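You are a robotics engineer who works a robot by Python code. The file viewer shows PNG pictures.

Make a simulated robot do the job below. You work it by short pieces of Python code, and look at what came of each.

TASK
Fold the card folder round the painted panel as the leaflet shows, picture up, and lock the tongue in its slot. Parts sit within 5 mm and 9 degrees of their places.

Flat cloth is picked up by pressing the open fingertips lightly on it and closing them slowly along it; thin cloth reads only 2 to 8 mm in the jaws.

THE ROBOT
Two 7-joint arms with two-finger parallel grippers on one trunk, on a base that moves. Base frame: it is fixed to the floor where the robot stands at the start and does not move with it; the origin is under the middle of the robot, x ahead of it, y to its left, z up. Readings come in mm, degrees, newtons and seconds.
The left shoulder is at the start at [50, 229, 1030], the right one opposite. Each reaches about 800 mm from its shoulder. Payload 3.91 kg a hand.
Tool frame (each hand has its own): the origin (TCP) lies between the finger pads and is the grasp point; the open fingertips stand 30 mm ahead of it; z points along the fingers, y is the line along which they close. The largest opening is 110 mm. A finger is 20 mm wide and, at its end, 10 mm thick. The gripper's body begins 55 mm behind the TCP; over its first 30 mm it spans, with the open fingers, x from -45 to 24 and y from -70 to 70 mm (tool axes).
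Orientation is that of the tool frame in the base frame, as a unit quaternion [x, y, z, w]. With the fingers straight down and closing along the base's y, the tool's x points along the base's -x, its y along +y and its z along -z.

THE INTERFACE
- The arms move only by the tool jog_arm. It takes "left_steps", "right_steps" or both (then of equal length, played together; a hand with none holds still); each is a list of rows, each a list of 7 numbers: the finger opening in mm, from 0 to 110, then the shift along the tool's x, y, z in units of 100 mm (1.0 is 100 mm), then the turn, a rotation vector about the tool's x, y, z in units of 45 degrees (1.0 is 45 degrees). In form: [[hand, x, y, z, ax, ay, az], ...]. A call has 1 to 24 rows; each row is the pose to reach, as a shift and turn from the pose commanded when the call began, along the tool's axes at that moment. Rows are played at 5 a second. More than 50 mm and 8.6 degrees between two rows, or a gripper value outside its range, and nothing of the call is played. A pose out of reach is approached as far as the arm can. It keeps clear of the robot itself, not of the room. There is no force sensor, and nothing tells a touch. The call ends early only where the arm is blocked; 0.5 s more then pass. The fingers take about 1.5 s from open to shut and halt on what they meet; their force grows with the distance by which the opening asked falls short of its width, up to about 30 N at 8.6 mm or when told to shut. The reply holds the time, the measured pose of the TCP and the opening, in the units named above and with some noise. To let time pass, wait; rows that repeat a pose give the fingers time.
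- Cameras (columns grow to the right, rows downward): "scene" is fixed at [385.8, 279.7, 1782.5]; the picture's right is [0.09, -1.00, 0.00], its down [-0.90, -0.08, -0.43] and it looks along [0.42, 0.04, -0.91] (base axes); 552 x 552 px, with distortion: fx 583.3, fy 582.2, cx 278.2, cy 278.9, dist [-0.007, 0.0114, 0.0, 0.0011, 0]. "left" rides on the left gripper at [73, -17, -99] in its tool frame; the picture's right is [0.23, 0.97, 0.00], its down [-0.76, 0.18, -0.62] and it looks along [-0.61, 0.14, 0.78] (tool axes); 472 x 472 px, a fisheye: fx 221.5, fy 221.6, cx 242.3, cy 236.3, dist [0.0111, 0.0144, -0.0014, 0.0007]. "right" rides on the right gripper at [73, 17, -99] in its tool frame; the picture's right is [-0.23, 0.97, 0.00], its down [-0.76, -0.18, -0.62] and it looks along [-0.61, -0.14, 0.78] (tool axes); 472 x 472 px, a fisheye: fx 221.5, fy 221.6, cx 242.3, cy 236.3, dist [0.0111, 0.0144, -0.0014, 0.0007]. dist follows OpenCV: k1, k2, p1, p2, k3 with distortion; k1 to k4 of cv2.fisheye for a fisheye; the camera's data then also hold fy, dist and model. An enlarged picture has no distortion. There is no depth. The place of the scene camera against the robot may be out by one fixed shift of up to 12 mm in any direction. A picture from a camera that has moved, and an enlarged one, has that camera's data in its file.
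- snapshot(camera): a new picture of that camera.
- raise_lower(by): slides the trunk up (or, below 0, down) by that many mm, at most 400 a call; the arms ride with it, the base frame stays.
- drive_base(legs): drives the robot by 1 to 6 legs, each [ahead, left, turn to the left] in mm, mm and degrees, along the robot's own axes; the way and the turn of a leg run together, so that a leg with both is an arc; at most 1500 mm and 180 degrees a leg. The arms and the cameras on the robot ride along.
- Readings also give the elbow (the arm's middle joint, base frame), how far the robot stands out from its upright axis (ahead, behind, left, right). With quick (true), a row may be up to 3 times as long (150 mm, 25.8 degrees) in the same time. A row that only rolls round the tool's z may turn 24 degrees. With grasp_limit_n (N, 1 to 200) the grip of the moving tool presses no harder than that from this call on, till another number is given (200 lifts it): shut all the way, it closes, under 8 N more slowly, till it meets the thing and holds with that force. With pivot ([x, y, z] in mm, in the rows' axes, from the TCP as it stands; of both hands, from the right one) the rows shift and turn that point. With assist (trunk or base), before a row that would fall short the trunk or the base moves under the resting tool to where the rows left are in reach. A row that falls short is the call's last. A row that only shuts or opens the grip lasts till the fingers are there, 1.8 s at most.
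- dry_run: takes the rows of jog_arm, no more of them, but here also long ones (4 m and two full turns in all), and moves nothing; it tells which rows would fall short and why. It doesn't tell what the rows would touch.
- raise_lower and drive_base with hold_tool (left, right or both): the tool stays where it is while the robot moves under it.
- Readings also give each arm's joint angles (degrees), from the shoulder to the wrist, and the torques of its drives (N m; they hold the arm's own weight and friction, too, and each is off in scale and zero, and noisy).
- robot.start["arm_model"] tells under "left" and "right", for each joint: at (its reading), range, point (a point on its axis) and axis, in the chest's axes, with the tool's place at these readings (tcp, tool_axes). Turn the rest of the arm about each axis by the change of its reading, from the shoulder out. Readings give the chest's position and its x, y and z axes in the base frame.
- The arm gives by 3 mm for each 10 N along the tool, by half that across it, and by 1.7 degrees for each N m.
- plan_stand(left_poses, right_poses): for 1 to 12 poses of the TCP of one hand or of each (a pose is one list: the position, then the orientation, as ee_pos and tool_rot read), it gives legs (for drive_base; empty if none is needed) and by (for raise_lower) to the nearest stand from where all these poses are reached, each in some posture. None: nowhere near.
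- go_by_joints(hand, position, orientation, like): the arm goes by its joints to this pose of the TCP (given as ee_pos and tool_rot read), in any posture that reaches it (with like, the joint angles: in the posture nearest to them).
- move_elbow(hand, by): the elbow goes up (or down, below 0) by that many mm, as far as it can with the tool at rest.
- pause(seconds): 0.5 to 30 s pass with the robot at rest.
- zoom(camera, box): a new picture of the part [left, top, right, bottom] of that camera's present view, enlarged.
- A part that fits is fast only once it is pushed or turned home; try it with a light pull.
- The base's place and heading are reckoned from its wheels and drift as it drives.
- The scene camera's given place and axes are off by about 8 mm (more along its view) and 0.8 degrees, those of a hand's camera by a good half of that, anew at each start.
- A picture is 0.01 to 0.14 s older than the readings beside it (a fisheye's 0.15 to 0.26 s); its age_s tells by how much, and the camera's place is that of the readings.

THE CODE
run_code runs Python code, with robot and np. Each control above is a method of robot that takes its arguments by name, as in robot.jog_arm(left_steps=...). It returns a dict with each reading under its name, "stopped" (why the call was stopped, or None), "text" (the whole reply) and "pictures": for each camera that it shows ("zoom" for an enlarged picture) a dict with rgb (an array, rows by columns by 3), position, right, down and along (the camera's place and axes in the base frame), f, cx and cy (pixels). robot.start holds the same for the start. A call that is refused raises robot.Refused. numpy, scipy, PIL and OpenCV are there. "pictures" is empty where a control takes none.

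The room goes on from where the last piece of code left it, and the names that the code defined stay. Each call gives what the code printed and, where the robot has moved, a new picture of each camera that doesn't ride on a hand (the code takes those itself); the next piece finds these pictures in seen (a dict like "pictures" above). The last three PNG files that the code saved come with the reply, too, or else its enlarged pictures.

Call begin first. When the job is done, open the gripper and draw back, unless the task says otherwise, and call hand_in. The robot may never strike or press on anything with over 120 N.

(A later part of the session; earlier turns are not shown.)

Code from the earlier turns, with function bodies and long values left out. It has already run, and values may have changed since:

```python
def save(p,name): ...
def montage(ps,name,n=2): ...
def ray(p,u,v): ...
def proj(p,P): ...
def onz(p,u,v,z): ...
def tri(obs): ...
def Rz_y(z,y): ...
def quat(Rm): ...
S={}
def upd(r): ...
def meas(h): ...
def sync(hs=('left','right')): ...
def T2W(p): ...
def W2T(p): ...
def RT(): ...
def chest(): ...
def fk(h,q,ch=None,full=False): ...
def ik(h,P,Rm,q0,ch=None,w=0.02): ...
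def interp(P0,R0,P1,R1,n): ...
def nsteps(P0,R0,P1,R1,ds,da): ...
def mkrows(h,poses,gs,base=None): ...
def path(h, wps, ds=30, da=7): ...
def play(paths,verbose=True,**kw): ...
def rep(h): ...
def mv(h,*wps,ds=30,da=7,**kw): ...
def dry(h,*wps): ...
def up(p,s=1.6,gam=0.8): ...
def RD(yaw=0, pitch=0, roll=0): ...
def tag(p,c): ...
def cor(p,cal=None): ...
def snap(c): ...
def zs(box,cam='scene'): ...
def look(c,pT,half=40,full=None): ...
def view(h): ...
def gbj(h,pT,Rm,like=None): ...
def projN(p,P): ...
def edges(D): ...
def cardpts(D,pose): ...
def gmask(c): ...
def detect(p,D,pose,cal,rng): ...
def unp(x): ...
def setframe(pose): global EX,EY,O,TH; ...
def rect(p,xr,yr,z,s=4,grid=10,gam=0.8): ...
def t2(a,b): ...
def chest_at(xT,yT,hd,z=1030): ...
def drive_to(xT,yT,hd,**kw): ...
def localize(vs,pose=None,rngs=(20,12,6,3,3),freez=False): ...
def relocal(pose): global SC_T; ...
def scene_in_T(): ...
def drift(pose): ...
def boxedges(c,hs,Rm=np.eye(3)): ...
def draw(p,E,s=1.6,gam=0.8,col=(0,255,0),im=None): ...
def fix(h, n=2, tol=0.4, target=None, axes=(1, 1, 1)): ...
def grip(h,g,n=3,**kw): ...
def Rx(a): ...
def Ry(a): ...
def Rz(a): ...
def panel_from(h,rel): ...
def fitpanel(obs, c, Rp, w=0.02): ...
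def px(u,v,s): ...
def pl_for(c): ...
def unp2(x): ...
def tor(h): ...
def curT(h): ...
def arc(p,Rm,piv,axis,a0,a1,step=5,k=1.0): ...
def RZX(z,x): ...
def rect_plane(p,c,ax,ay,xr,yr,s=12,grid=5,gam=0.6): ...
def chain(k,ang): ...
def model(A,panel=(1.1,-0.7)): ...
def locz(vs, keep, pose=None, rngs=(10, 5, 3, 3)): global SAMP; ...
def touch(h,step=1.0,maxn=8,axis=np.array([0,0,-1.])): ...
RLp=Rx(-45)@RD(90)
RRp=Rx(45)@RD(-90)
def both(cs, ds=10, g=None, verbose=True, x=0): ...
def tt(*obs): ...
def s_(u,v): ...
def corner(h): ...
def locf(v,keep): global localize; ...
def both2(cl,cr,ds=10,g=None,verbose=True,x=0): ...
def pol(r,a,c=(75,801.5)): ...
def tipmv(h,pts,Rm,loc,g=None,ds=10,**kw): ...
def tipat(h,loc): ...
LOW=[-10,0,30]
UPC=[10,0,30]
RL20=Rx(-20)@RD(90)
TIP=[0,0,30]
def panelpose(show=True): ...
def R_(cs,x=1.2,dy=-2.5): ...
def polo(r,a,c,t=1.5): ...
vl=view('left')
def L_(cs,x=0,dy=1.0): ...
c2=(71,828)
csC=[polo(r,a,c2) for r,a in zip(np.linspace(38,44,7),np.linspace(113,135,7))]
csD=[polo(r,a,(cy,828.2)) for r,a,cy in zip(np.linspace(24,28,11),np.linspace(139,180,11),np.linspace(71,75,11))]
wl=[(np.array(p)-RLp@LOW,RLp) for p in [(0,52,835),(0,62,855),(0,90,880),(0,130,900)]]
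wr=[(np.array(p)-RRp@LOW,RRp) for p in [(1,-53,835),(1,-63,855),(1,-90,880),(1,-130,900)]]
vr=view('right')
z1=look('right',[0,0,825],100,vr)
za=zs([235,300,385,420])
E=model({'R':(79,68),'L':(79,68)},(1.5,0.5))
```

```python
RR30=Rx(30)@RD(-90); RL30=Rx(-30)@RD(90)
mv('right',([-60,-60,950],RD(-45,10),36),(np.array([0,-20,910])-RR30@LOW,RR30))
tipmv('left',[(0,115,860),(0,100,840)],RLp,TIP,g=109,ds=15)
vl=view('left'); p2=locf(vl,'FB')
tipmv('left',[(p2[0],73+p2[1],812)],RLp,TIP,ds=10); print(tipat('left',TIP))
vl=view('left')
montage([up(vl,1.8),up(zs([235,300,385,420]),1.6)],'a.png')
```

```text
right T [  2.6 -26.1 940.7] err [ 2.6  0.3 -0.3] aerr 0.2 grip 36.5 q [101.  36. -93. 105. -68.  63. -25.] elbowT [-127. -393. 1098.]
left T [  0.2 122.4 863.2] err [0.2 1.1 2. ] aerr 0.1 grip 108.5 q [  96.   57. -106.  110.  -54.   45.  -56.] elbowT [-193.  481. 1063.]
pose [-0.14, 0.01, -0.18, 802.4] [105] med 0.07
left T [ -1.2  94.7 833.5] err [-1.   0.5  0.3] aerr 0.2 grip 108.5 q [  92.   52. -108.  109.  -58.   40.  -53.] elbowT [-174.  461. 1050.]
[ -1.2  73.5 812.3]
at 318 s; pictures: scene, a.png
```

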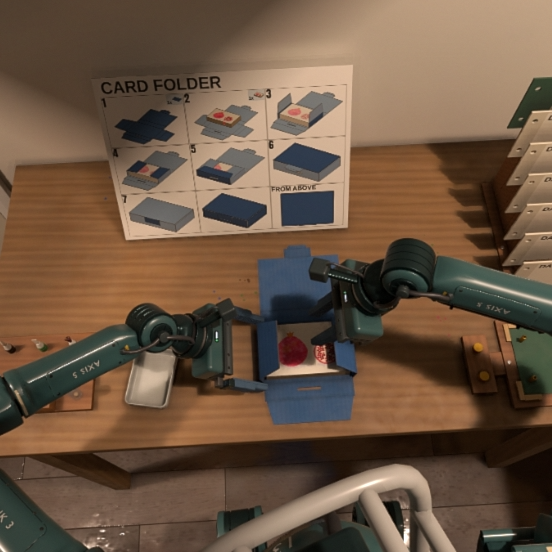

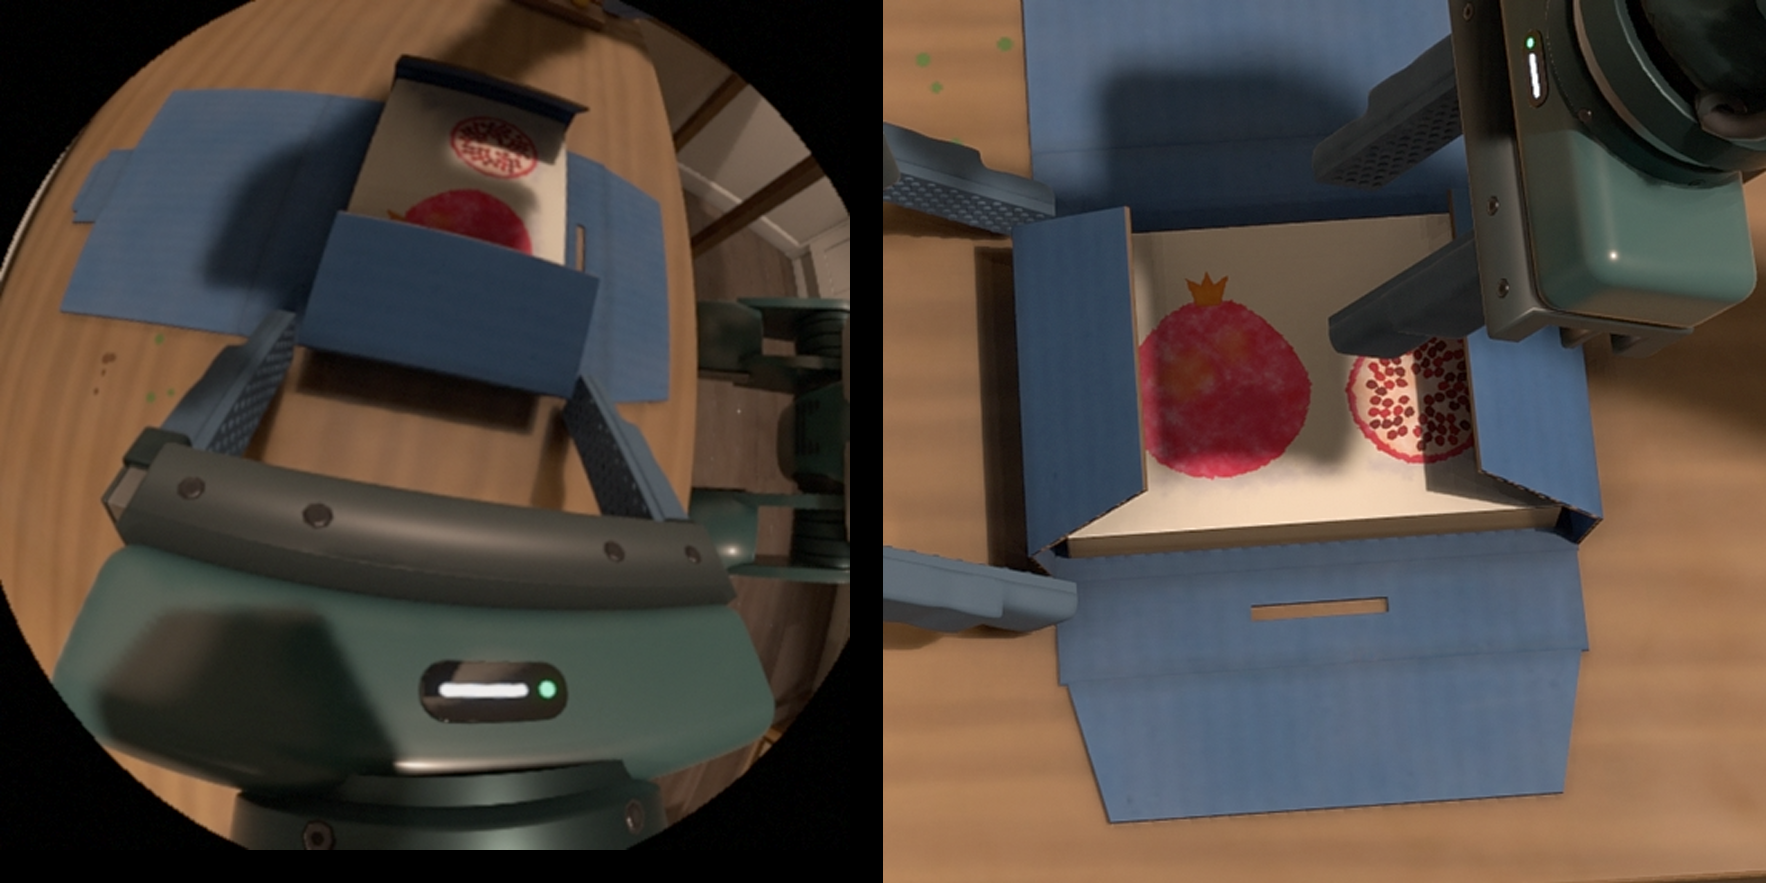

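```python
grip('left',0,n=4,grasp_limit_n=12)
c2=(80,827.8)
cs=[(55,890),(55,858)]+[polo(33,a,c2) for a in np.linspace(142,183,9)]
tipmv('right',[(0,c[0]-1,c[1]+0.8) for c in cs[:2]],RR30,LOW,ds=20)
tipmv('right',[(0,c[0]-1,c[1]+0.8) for c in cs[2:]],RR30,LOW,ds=5)
print(tipat('right',LOW))
vl=view('left'); vr=view('right')
E=model({'L':(80,103)},(1.5,0.5))
montage([draw(vl,E,1.8),draw(zs([235,300,385,420]),E,1.6)],'a.png')
```

```text
left T [ -1.2  95.1 833.7] err [-1.1  0.8  0.5] aerr 0.3 grip 98.1 q [  92.   52. -108.  109.  -58.   40.  -53.] elbowT [-171.  460. 1052.]
right T [ -0.2  48.4 888. ] err [-0.2  0.7 -1.8] aerr 0.3 grip 36.5 q [ 96.  23. -97. 100. -76.  56. -18.] elbowT [ -95. -332. 1078.]
right T [  2.3  39.8 857.2] err [ 2.3  0.2 -2.2] aerr 0.2 grip 36.4 q [ 93.  24. -98. 100. -79.  54. -19.] elbowT [ -97. -337. 1060.]
[  2.2  46.2 826.2]
at 324 s; pictures: scene, a.png
```

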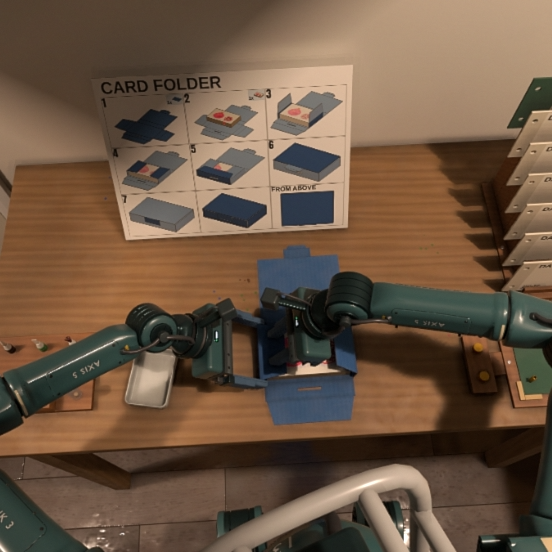

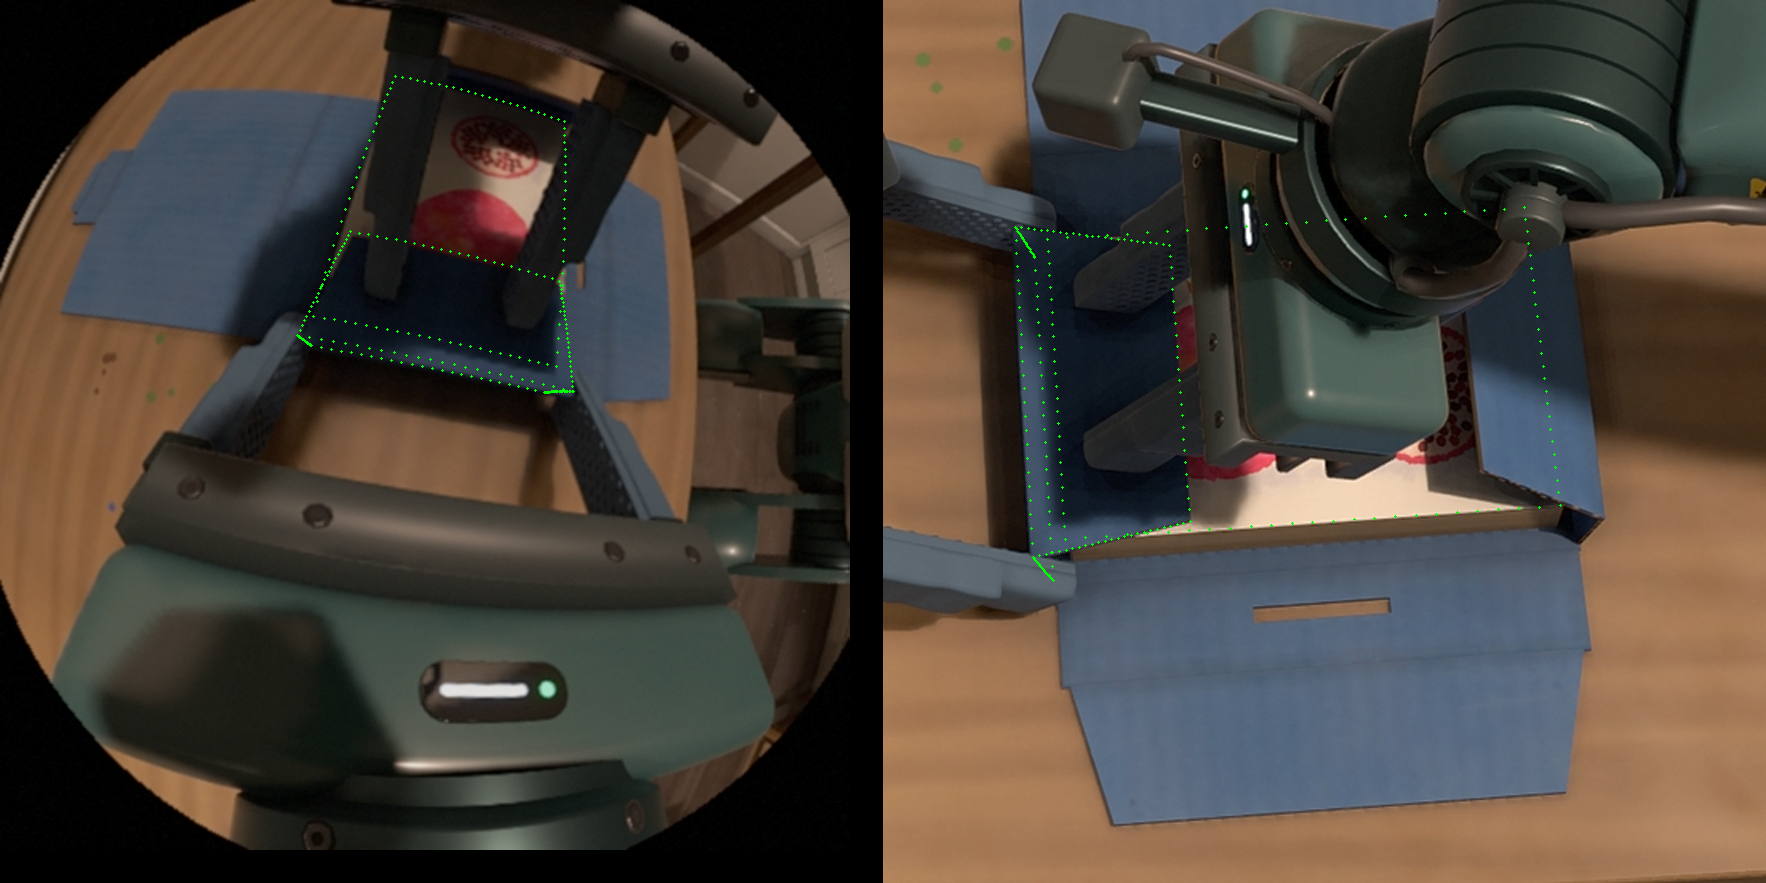

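```python
tipmv('right',[(0,50,850),(0,45,890),(0,-40,900)],RR30,LOW,ds=12)
grip('left',109,grasp_limit_n=30)
tipmv('left',[(0,110,850),(0,110,900)],RLp,TIP,ds=20)
tipmv('right',[(0,-115,880),(0,-100,840)],RRp,TIP,g=109,ds=20)
vr=view('right'); p2=locf(vr,'FB')
tipmv('right',[(p2[0],-73+p2[1],813)],RRp,TIP,ds=10); print(tipat('right',TIP))
tipmv('left',[(0,20,910)],RL30,LOW,g=36,ds=20)
vr=view('right')
E=model({'L':(79,81),'R':(79,67)},(1.5,0.5))
montage([up(vr,1.8),draw(zs([235,300,385,420]),E,1.6)],'a.png')
```

```text
right T [ -0.7 -45.9 930.3] err [-0.7  0.5 -0.7] aerr 0.2 grip 36.6 q [ 99.  39. -92. 107. -70.  64. -26.] elbowT [-137. -409. 1087.]
left T [ -1.2  95.1 833.8] err [-1.1  0.8  0.6] aerr 0.2 grip 109.1 q [  92.   52. -108.  109.  -58.   40.  -54.] elbowT [-171.  460. 1052.]
left T [ -0.1 132.2 921.7] err [-0.1  1.   0.5] aerr 0.2 grip 109.1 q [ 103.   59. -105.  110.  -50.   52.  -53.] elbowT [-200.  488. 1084.]
right T [   0.6 -120.3  860.6] err [ 0.6  0.9 -0.6] aerr 0.3 grip 109.2 q [ 83.  56. -90. 108. -62.  53. -52.] elbowT [-201. -476. 1022.]
pose [0.96, -2.13, 0.19, 802.5] [102] med 0.08
right T [  2.2 -95.6 832.4] err [ 1.2  0.8 -1.8] aerr 0.3 grip 109.2 q [ 81.  52. -94. 107. -64.  48. -51.] elbowT [-182. -461. 1014.]
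[  2.  -74.4 811.1]
left T [  0.1  27.8 941.5] err [0.1 1.5 0.5] aerr 0.3 grip 36.3 q [ 113.   34. -108.  106.  -59.   54.  -28.] elbowT [-133.  390. 1150.]
at 336 s; pictures: scene, a.png
```

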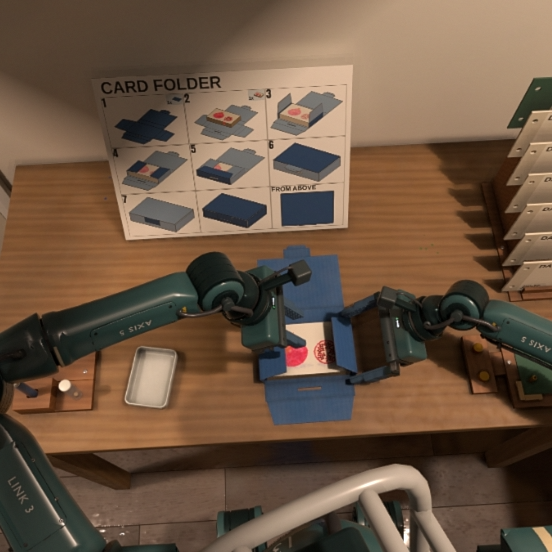

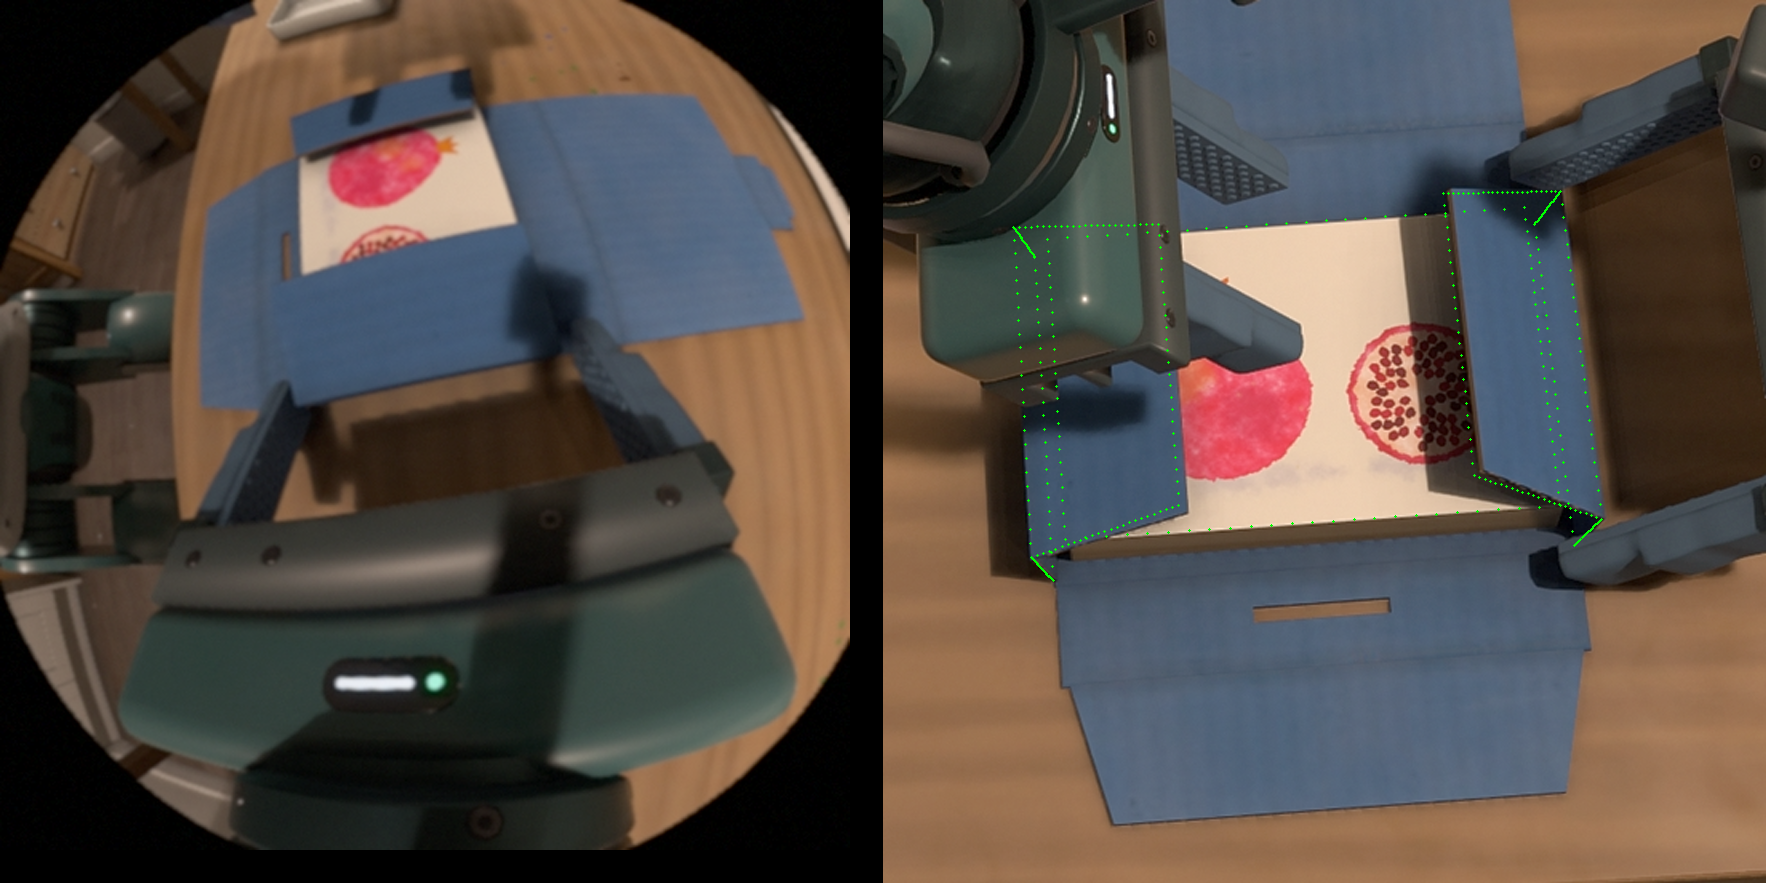

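```python
grip('right',0,n=4,grasp_limit_n=12)
cs=[(55,890),(55,856)]+[polo(33,a,c2) for a in np.linspace(146,183,9)]
tipmv('left',[(0,-c[0]-1,c[1]-1.2) for c in cs[:2]],RL30,LOW,ds=20)
tipmv('left',[(0,-c[0]-1,c[1]-1.2) for c in cs[2:]],RL30,LOW,ds=5)
print(tipat('left',LOW))
vr=view('right')
tipmv('left',[(0,-50,850),(0,-45,890),(0,40,900)],RL30,LOW,ds=12)
grip('right',109,grasp_limit_n=30)
tipmv('right',[(0,-110,850),(0,-130,900)],RRp,TIP,ds=20)
tipmv('left',[(0,120,910)],RL30,LOW,ds=20)
p1=locz([zs([205,235,410,440])],'FB'); setframe(p1)
vr2=view('right'); vl=view('left')
E=model({'L':(79,85),'R':(79,82)},(1.8,0.8))
montage([up(vr,1.6),draw(zs([235,300,385,420]),E,1.4),draw(look('right',[0,0,825],90,vr2),E,1.6),draw(look('left',[0,0,825],90,vl),E,1.6)],'a.png')
```

```text
right T [  2.5 -95.7 832.5] err [ 1.5  0.6 -1.7] aerr 0.3 grip 98.2 q [ 81.  52. -94. 107. -64.  48. -51.] elbowT [-182. -461. 1014.]
left T [ -0.4 -51.  886.5] err [-0.4 -1.3  0.7] aerr 0.3 grip 36.3 q [ 107.   20. -110.  100.  -66.   45.  -20.] elbowT [ -93.  318. 1131.]
left T [ -0.3 -40.8 859.7] err [-0.3  0.8  2.3] aerr 0.3 grip 36.3 q [ 105.   21. -113.  101.  -68.   42.  -21.] elbowT [ -91.  323. 1120.]
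[ -0.2 -47.1 828.7]
left T [ -1.1  46.8 932.3] err [-1.1  0.5  1.3] aerr 0.3 grip 36.3 q [ 112.   38. -108.  108.  -61.   54.  -30.] elbowT [-139.  405. 1137.]
right T [  2.4 -95.7 832.6] err [ 1.4  0.6 -1.6] aerr 0.2 grip 109.0 q [ 81.  52. -94. 107. -64.  48. -51.] elbowT [-182. -461. 1014.]
right T [   1.3 -149.7  921.7] err [1.3 1.6 0.5] aerr 0.2 grip 109.0 q [ 88.  61. -86. 108. -56.  61. -52.] elbowT [-217. -487. 1046.]
left T [ -1.6 127.8 943.3] err [-1.6  1.5  2.3] aerr 0.3 grip 36.3 q [ 114.   51. -108.  110.  -58.   61.  -39.] elbowT [-183.  458. 1124.]
pose [1.42, -0.47, 0.81, 802.0] [108] med 0.12
at 350 s; pictures: scene, a.png
```

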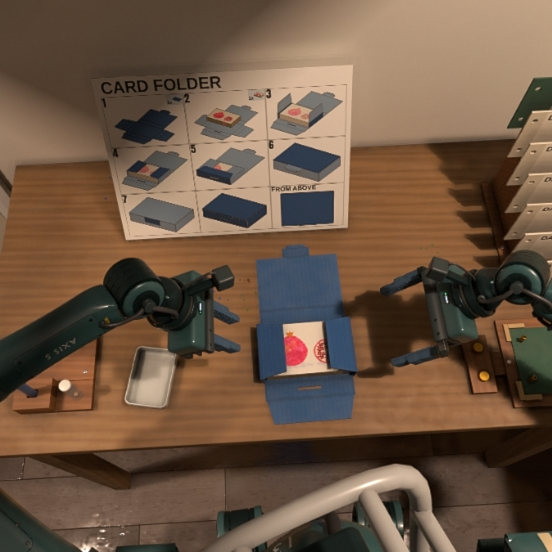

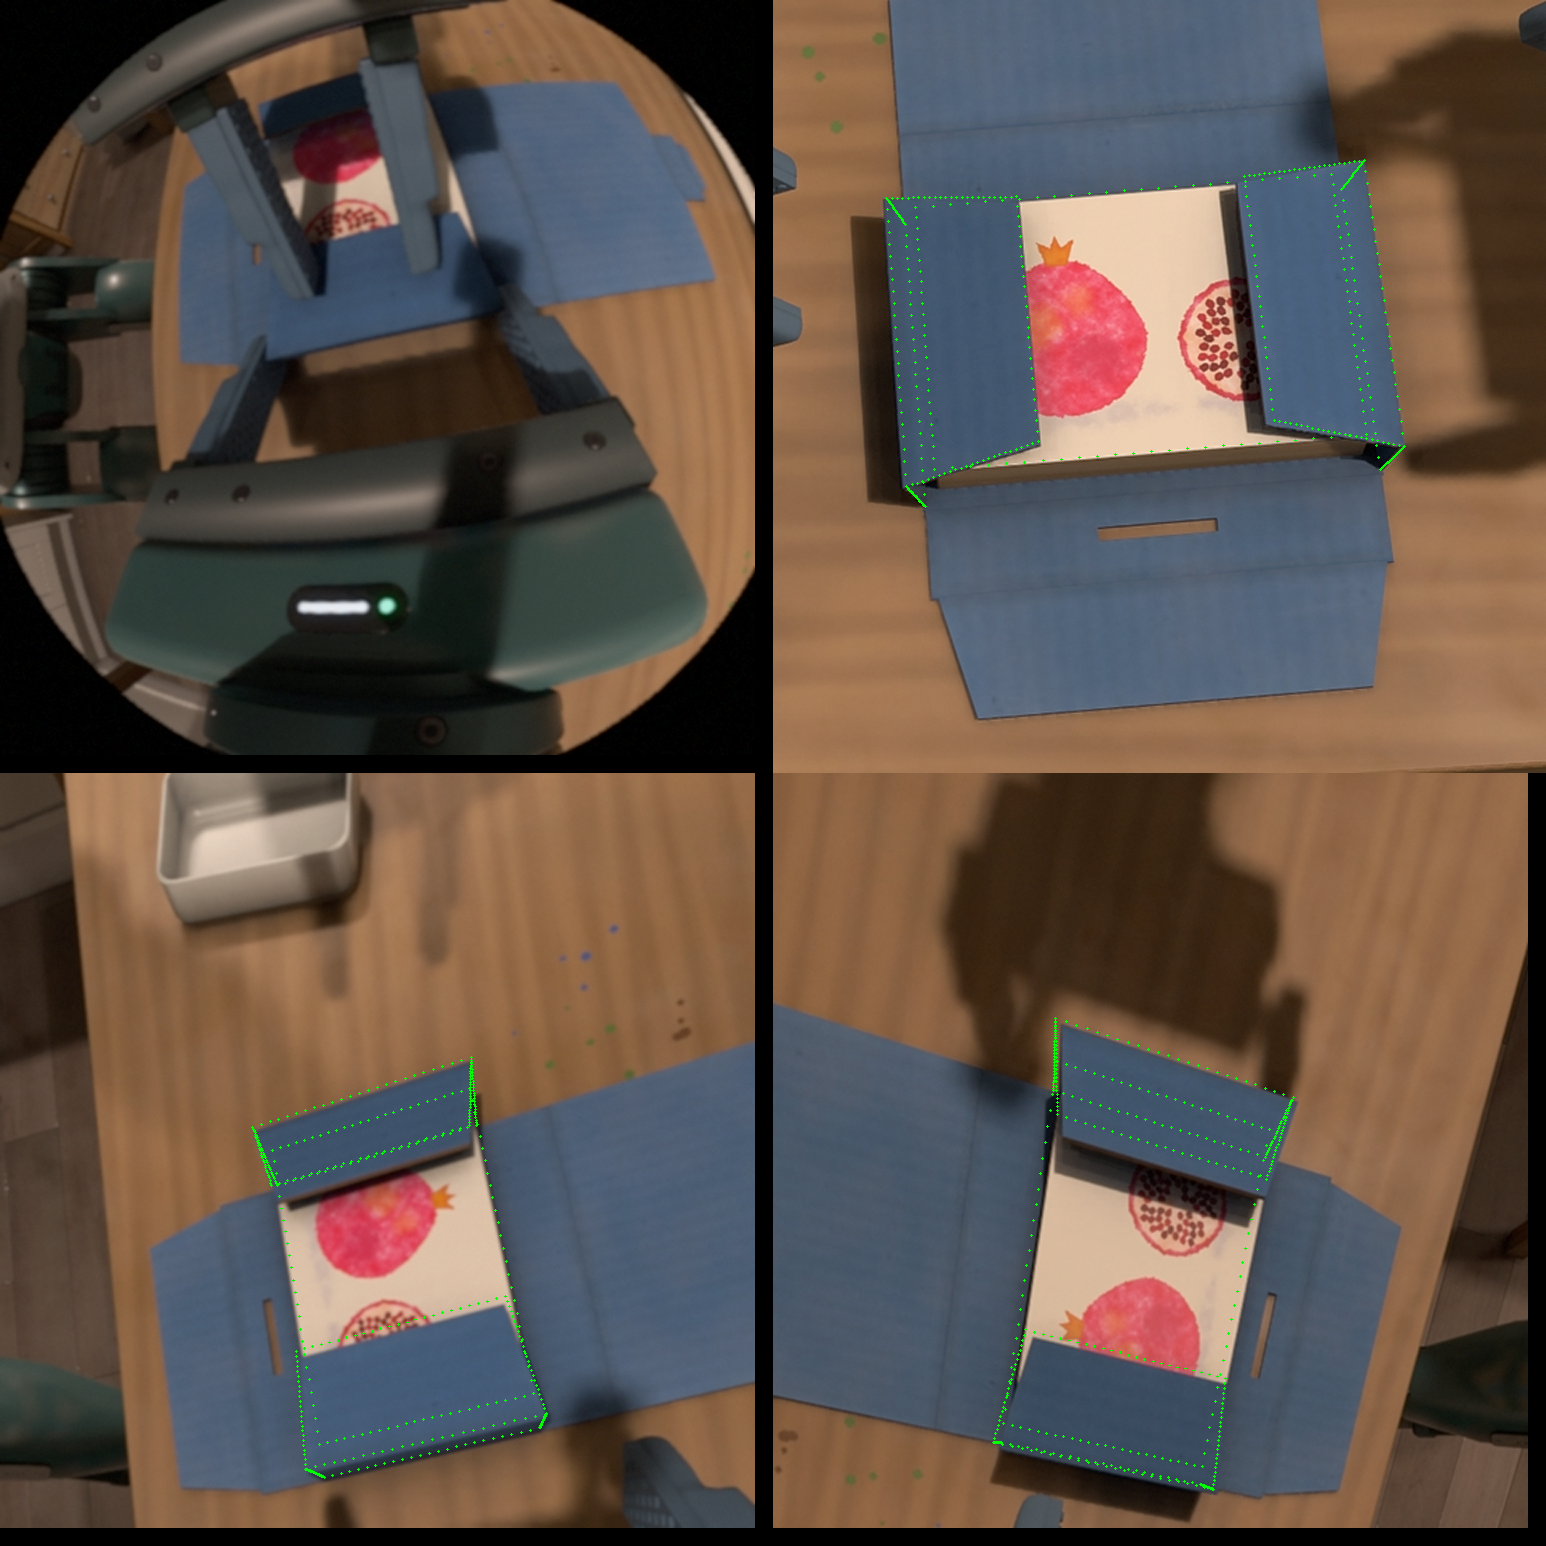

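```python
zz=zs([215,330,405,470])
montage([rect(zz,(-170,-30),(-130,130),800.2,5,10)],'a.png',1)
print(W2T(S['chest position']))
```

```text
[-432.4   11.1 1047.9]
at 350 s; pictures: a.png
```

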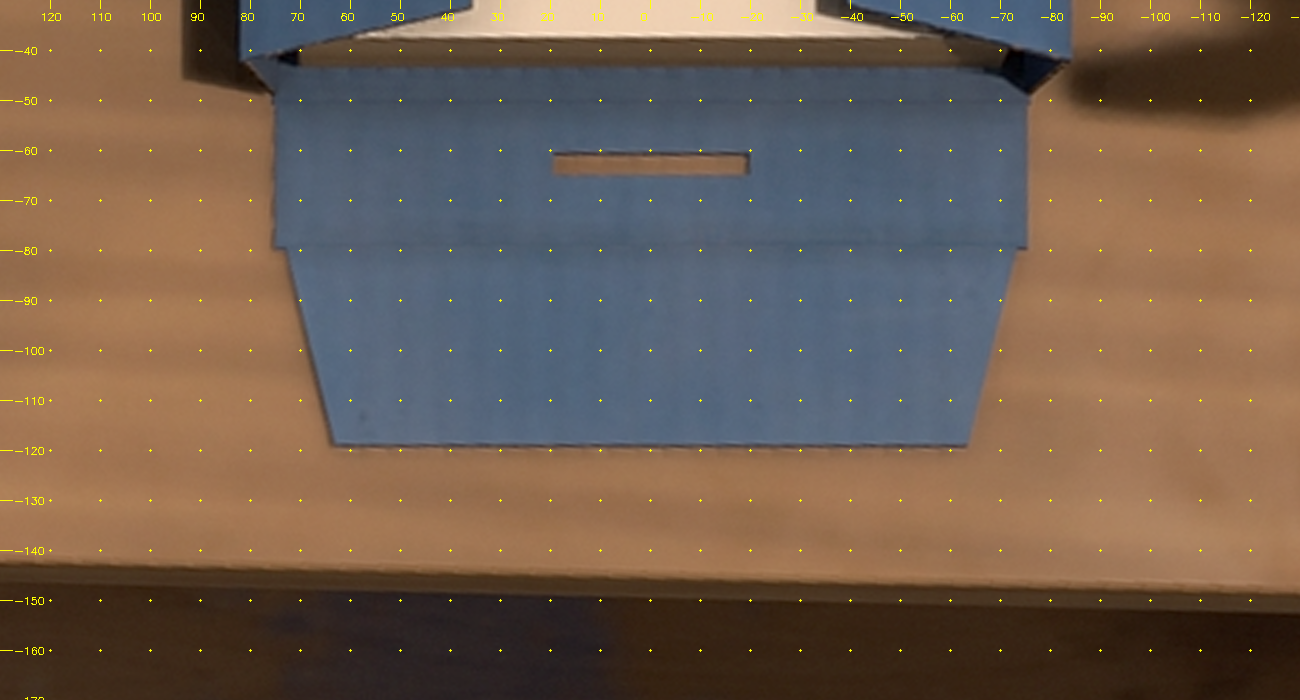

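```python
tipmv('right',[(0.5,-102,840)],RRp,TIP,g=109,ds=20)
tipmv('right',[(0,-76,813.5)],RRp,TIP,ds=10); print(tipat('right',TIP))
grip('right',0,n=4,grasp_limit_n=10)
p,Rm=curT('right'); mv('right',(p+[-60,0,0],None),ds=3)
grip('right',109,grasp_limit_n=30)
p,Rm=curT('right'); mv('right',(p+[0,-40,40],None),(p+[0,-60,90],None),ds=20)
zc_=zs([205,270,410,475]); p1=locz([zc_],'B',pose=[-60,0,0,802],rngs=(20,10,5,3)); setframe(p1)
E=model({'L':(79,85),'R':(79,85),'F':(0,0),'B':(0,0,0,0)},(1.2,0.8))
montage([draw(zc_,E,1.8)],'a.png',1)
```

```text
right T [  -0.  -122.4  859.3] err [-0.5  0.8 -1.9] aerr 0.2 grip 109.0 q [ 83.  56. -91. 107. -61.  53. -54.] elbowT [-206. -468. 1024.]
right T [  1.1 -97.4 831.5] err [ 1.1 -0.2 -3.2] aerr 0.2 grip 109.0 q [ 80.  52. -92. 106. -65.  49. -52.] elbowT [-191. -458. 1012.]
[  1.2 -76.3 810.2]
right T [  1.  -97.5 831.4] err [ 1.  -0.3 -3.3] aerr 0.2 grip 97.9 q [ 80.  52. -92. 106. -65.  49. -52.] elbowT [-191. -458. 1012.]
right T [-59.8 -97.4 832.9] err [ 0.2 -0.2 -1.8] aerr 0.2 grip 97.9 q [ 83.  59. -97. 120. -70.  44. -44.] elbowT [-220. -479. 1020.]
right T [-60.  -97.5 832.8] err [ 0.  -0.3 -1.9] aerr 0.2 grip 109.1 q [ 83.  59. -97. 120. -70.  44. -44.] elbowT [-220. -479. 1020.]
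right T [ -59.7 -156.6  925.2] err [0.3 0.6 0.5] aerr 0.2 grip 109.1 q [ 90.  70. -87. 121. -57.  60. -49.] elbowT [-269. -508. 1046.]
pose [-59.19, 0.25, 0.6, 802.0] [66] med 0.17
at 361 s; pictures: scene, a.png
```

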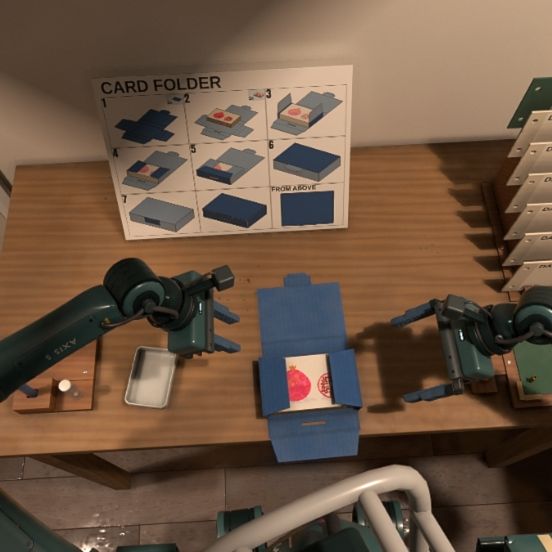

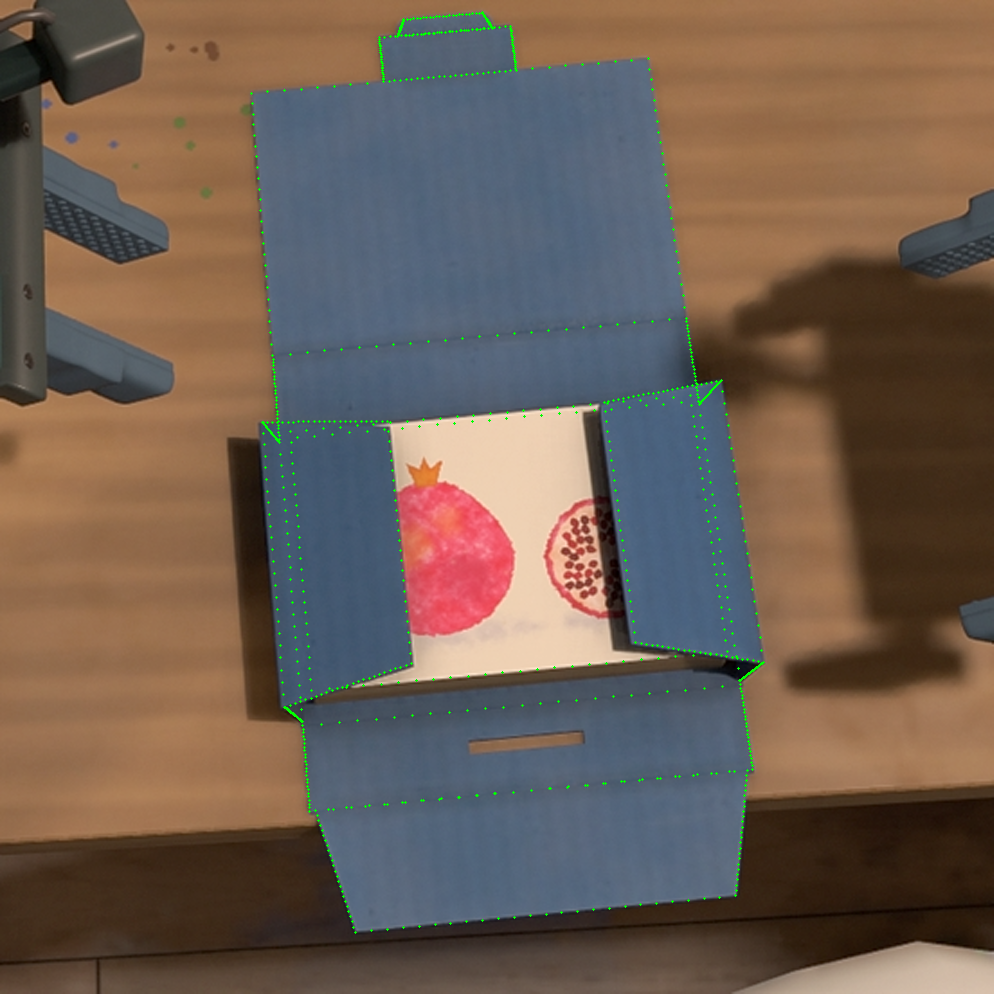

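```python
mv('right',([30,-160,960],RD(-120,0),40))
tipmv('left',[(100,120,910)],RL30,LOW,ds=25)
drive_to(-523,0,0)
tipmv('left',[(20,110,890)],RLp,LOW,g=20,ds=25)
vl=view('left'); p2=locz([vl],'B'); vr=view('right'); p3=locz([vr],'B')
RF=Ry(-45)@RD(180); print(RF)
dry('right',([-130,-100,950],Ry(-20)@RD(200)),(np.array([-150,0,850])-RF@UPC,RF),(np.array([-104,0,780])-RF@UPC,RF),(np.array([-40,0,860])-RF@UPC,RF),(np.array([-10,0,845])-RF@UPC,RF))
```

```text
right T [  31.3 -159.4  959.1] err [ 1.3  0.6 -0.9] aerr 0.1 grip 40.6 q [112.  43. -97. 110. -73.  92.   4.] elbowT [-114. -424. 1133.]
left T [ 98.5 126.9 942.3] err [-1.5  0.6  1.3] aerr 0.2 grip 36.3 q [ 111.   47. -107.  101.  -56.   63.  -43.] elbowT [ -95.  447. 1125.]
None
robotT [-518.7    0.7 1047.2] -0.4827139691832567
left T [ 18.1 124.2 918.1] err [-1.9  0.1 -0.2] aerr 0.2 grip 20.4 q [ 96.  44. -99.  82. -45.  61. -64.] elbowT [-229.  427. 1071.]
pose [-2.99, -0.12, -0.12, 802.0] [60] med 0.14
pose [0.0, 0.0, 0.0, 802.0] [0] med 0.00
[[ 0.7 -0.   0.7]
 [-0.  -1.   0. ]
 [ 0.7 -0.  -0.7]]
every row is in reach
at 369 s; pictures: scene
```

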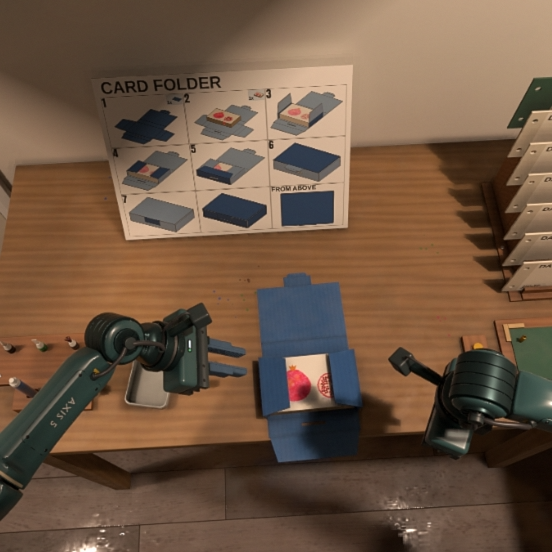

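```python
drift(np.array([-2.6,-0.7,-0.1,802]))
tipmv('left',[(22,52,860),(22,50,842),(22,49,830)],RLp,LOW,g=14,ds=8)
print(touch('left',1.0,8)); p,_=curT('left'); mv('left',(p+[0,0,-1],None))
mv('right',([-130,-100,950],Ry(-20)@RD(200),50),(np.array([-150,0,850])-RF@UPC,RF))
vr=view('right'); p3=locz([vr],'B'); 
E=model({'R':(79,85),'F':(0,0),'B':(0,0,0,0)},(1.2,0.8))
montage([draw(vr,E,1.8),draw(zs([205,270,410,475]),E,1.6)],'a.png')
```

```text
left T [ 20.9  64.5 858.6] err [-1.1  1.3  0.3] aerr 0.4 grip 14.4 q [  91.   36. -102.   81.  -48.   52.  -62.] elbowT [-202.  392. 1052.]
[ 22.   63.1 857.3] [ 21.3  64.2 857.4] [13.2  0.1  4.4  0.3  0.6 -0.3 -0.1]
[ 22.   63.1 856.3] [ 21.9  62.4 857.3] [13.4  0.1  4.5  0.3  0.5 -0.3 -0.1]
[ 22.   63.1 855.3] [ 22.3  62.4 855.5] [13.4  0.1  4.4  0.5  0.5 -0.3 -0.1]
[ 22.   63.1 854.3] [ 21.1  62.6 854.2] [13.6  0.1  4.5  0.4  0.5 -0.3  0. ]
[ 22.   63.1 853.3] [ 21.1  62.7 854.8] [12.6  0.8  4.2  0.4  0.4 -0.1 -0.1]
[ 22.   63.1 852.3] [ 22.   64.5 854.7] [11.8  0.2  3.6  0.4  0.2 -0.  -0.1]
True
left T [ 22.   64.4 854.7] err [-0.   1.2  3.4] aerr 0.2 grip 14.4 q [  91.   36. -102.   81.  -48.   51.  -62.] elbowT [-200.  392. 1042.]
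right T [-178.4   -0.8  863.2] err [-0.1 -0.8 -0.9] aerr 0.2 grip 49.5 q [ 106.    4. -110.  133. -126.   95.  133.] elbowT [-165. -233. 1123.]
pose [4.28, -3.46, 0.53, 802.0] [44] med 0.12
at 380 s; pictures: scene, a.png
```

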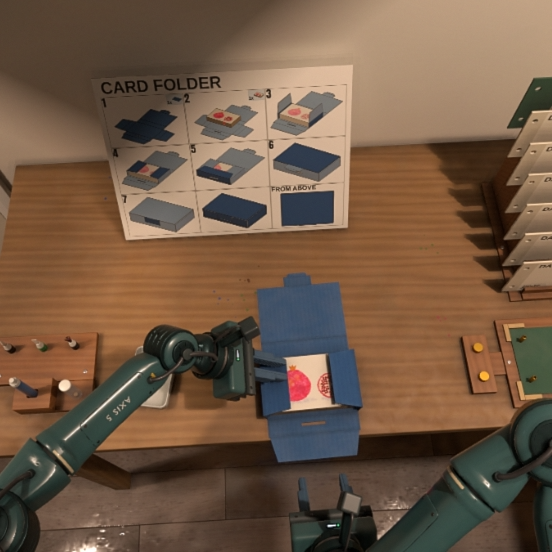

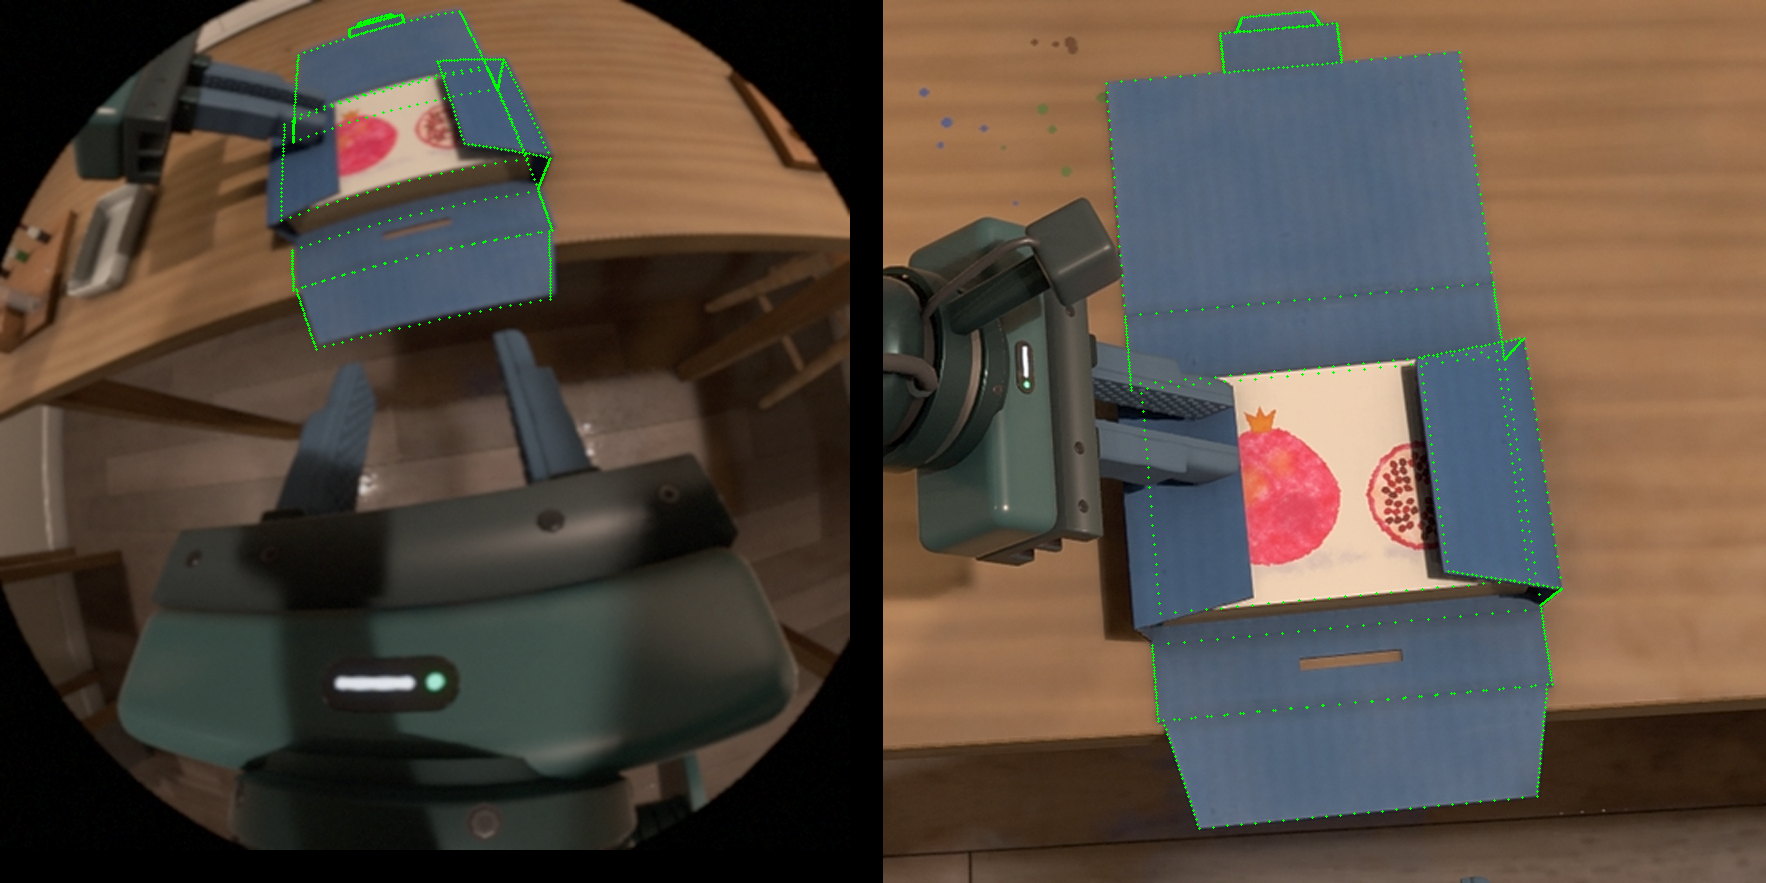

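```python
def F_(cs,dx=1.0,y=-1,dz=1.0): return [(-c[0]+dx,y,c[1]+dz) for c in cs]
cF=(50.7,801.5)
tipmv('right',F_([(138,830),(136,778),(104,778)]),RF,UPC,ds=15)
tipmv('right',F_([pol(r,a,cF) for r,a in zip(np.linspace(56,52,22),np.linspace(-20,64,22))]),RF,UPC,ds=6)
vr=view('right')
montage([up(vr,1.8),up(zs([235,320,395,480]),1.6)],'a.png')
```

```text
right T [-130.1   -0.9  791.6] err [ 1.2  0.1 -1.5] aerr 0.2 grip 49.5 q [  98.    4. -122.  123. -139.   86.  131.] elbowT [-161. -235. 1084.]
right T [-101.7   -1.1  863.1] err [-0.9 -0.1 -0.3] aerr 0.2 grip 49.5 q [ 108.    9. -114.  122. -128.   83.  122.] elbowT [-168. -264. 1130.]
at 387 s; pictures: scene, a.png
```

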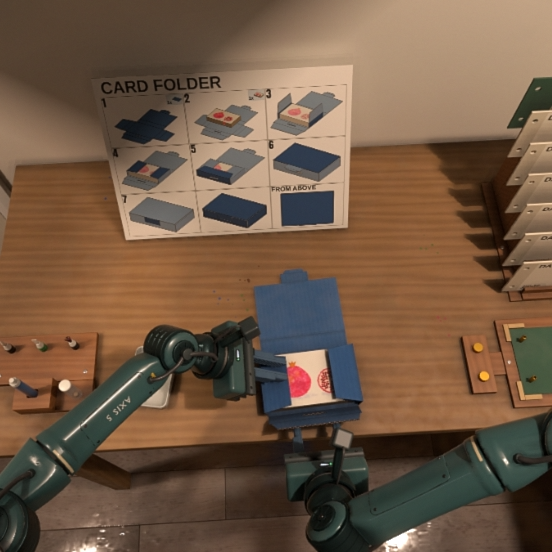

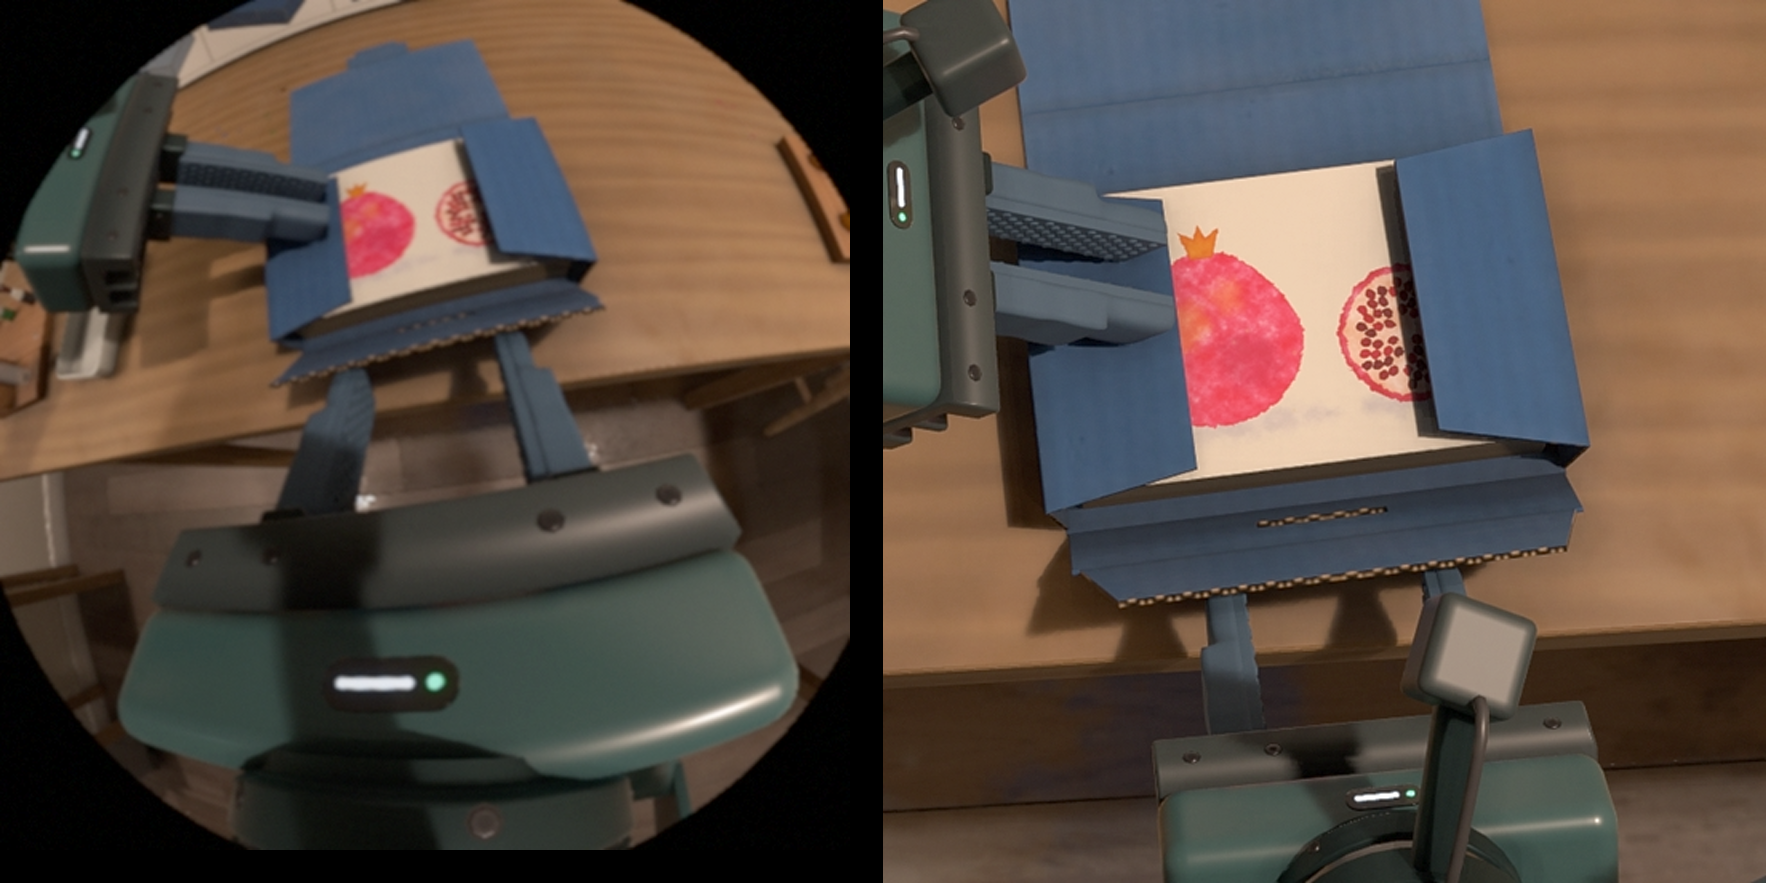

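```python
tipmv('right',F_([pol(52,50,cF),pol(52,30,cF),(112,815)]),RF,UPC,ds=8)
tipmv('left',[(22,52,850),(24,40,870)],RLp,LOW,ds=10)
zc_=zs([205,255,410,460]); p1=locz([zc_],'B',pose=[5,0,2,802]); setframe(p1)
zz=zs([255,330,375,450])
E=model({'L':(79,85),'R':(79,85),'F':(42,0),'B':(0,0,0,0)},(1.2,0.8))
montage([draw(zc_,E,1.6),rect(zz,(-70,70),(-95,95),823.6,5,10)],'a.png')
```

```text
right T [-139.1   -1.1  829.2] err [ 0.1 -0.1 -0.9] aerr 0.4 grip 49.5 q [ 104.    5. -117.  127. -132.   88.  130.] elbowT [-163. -241. 1113.]
left T [ 24.7  53.3 898.3] err [ 0.7 -0.9  0. ] aerr 0.5 grip 14.4 q [  95.   34. -101.   80.  -47.   54.  -59.] elbowT [-197.  389. 1068.]
pose [7.89, -0.95, 1.76, 802.0] [52] med 0.20
at 391 s; pictures: scene, a.png
```

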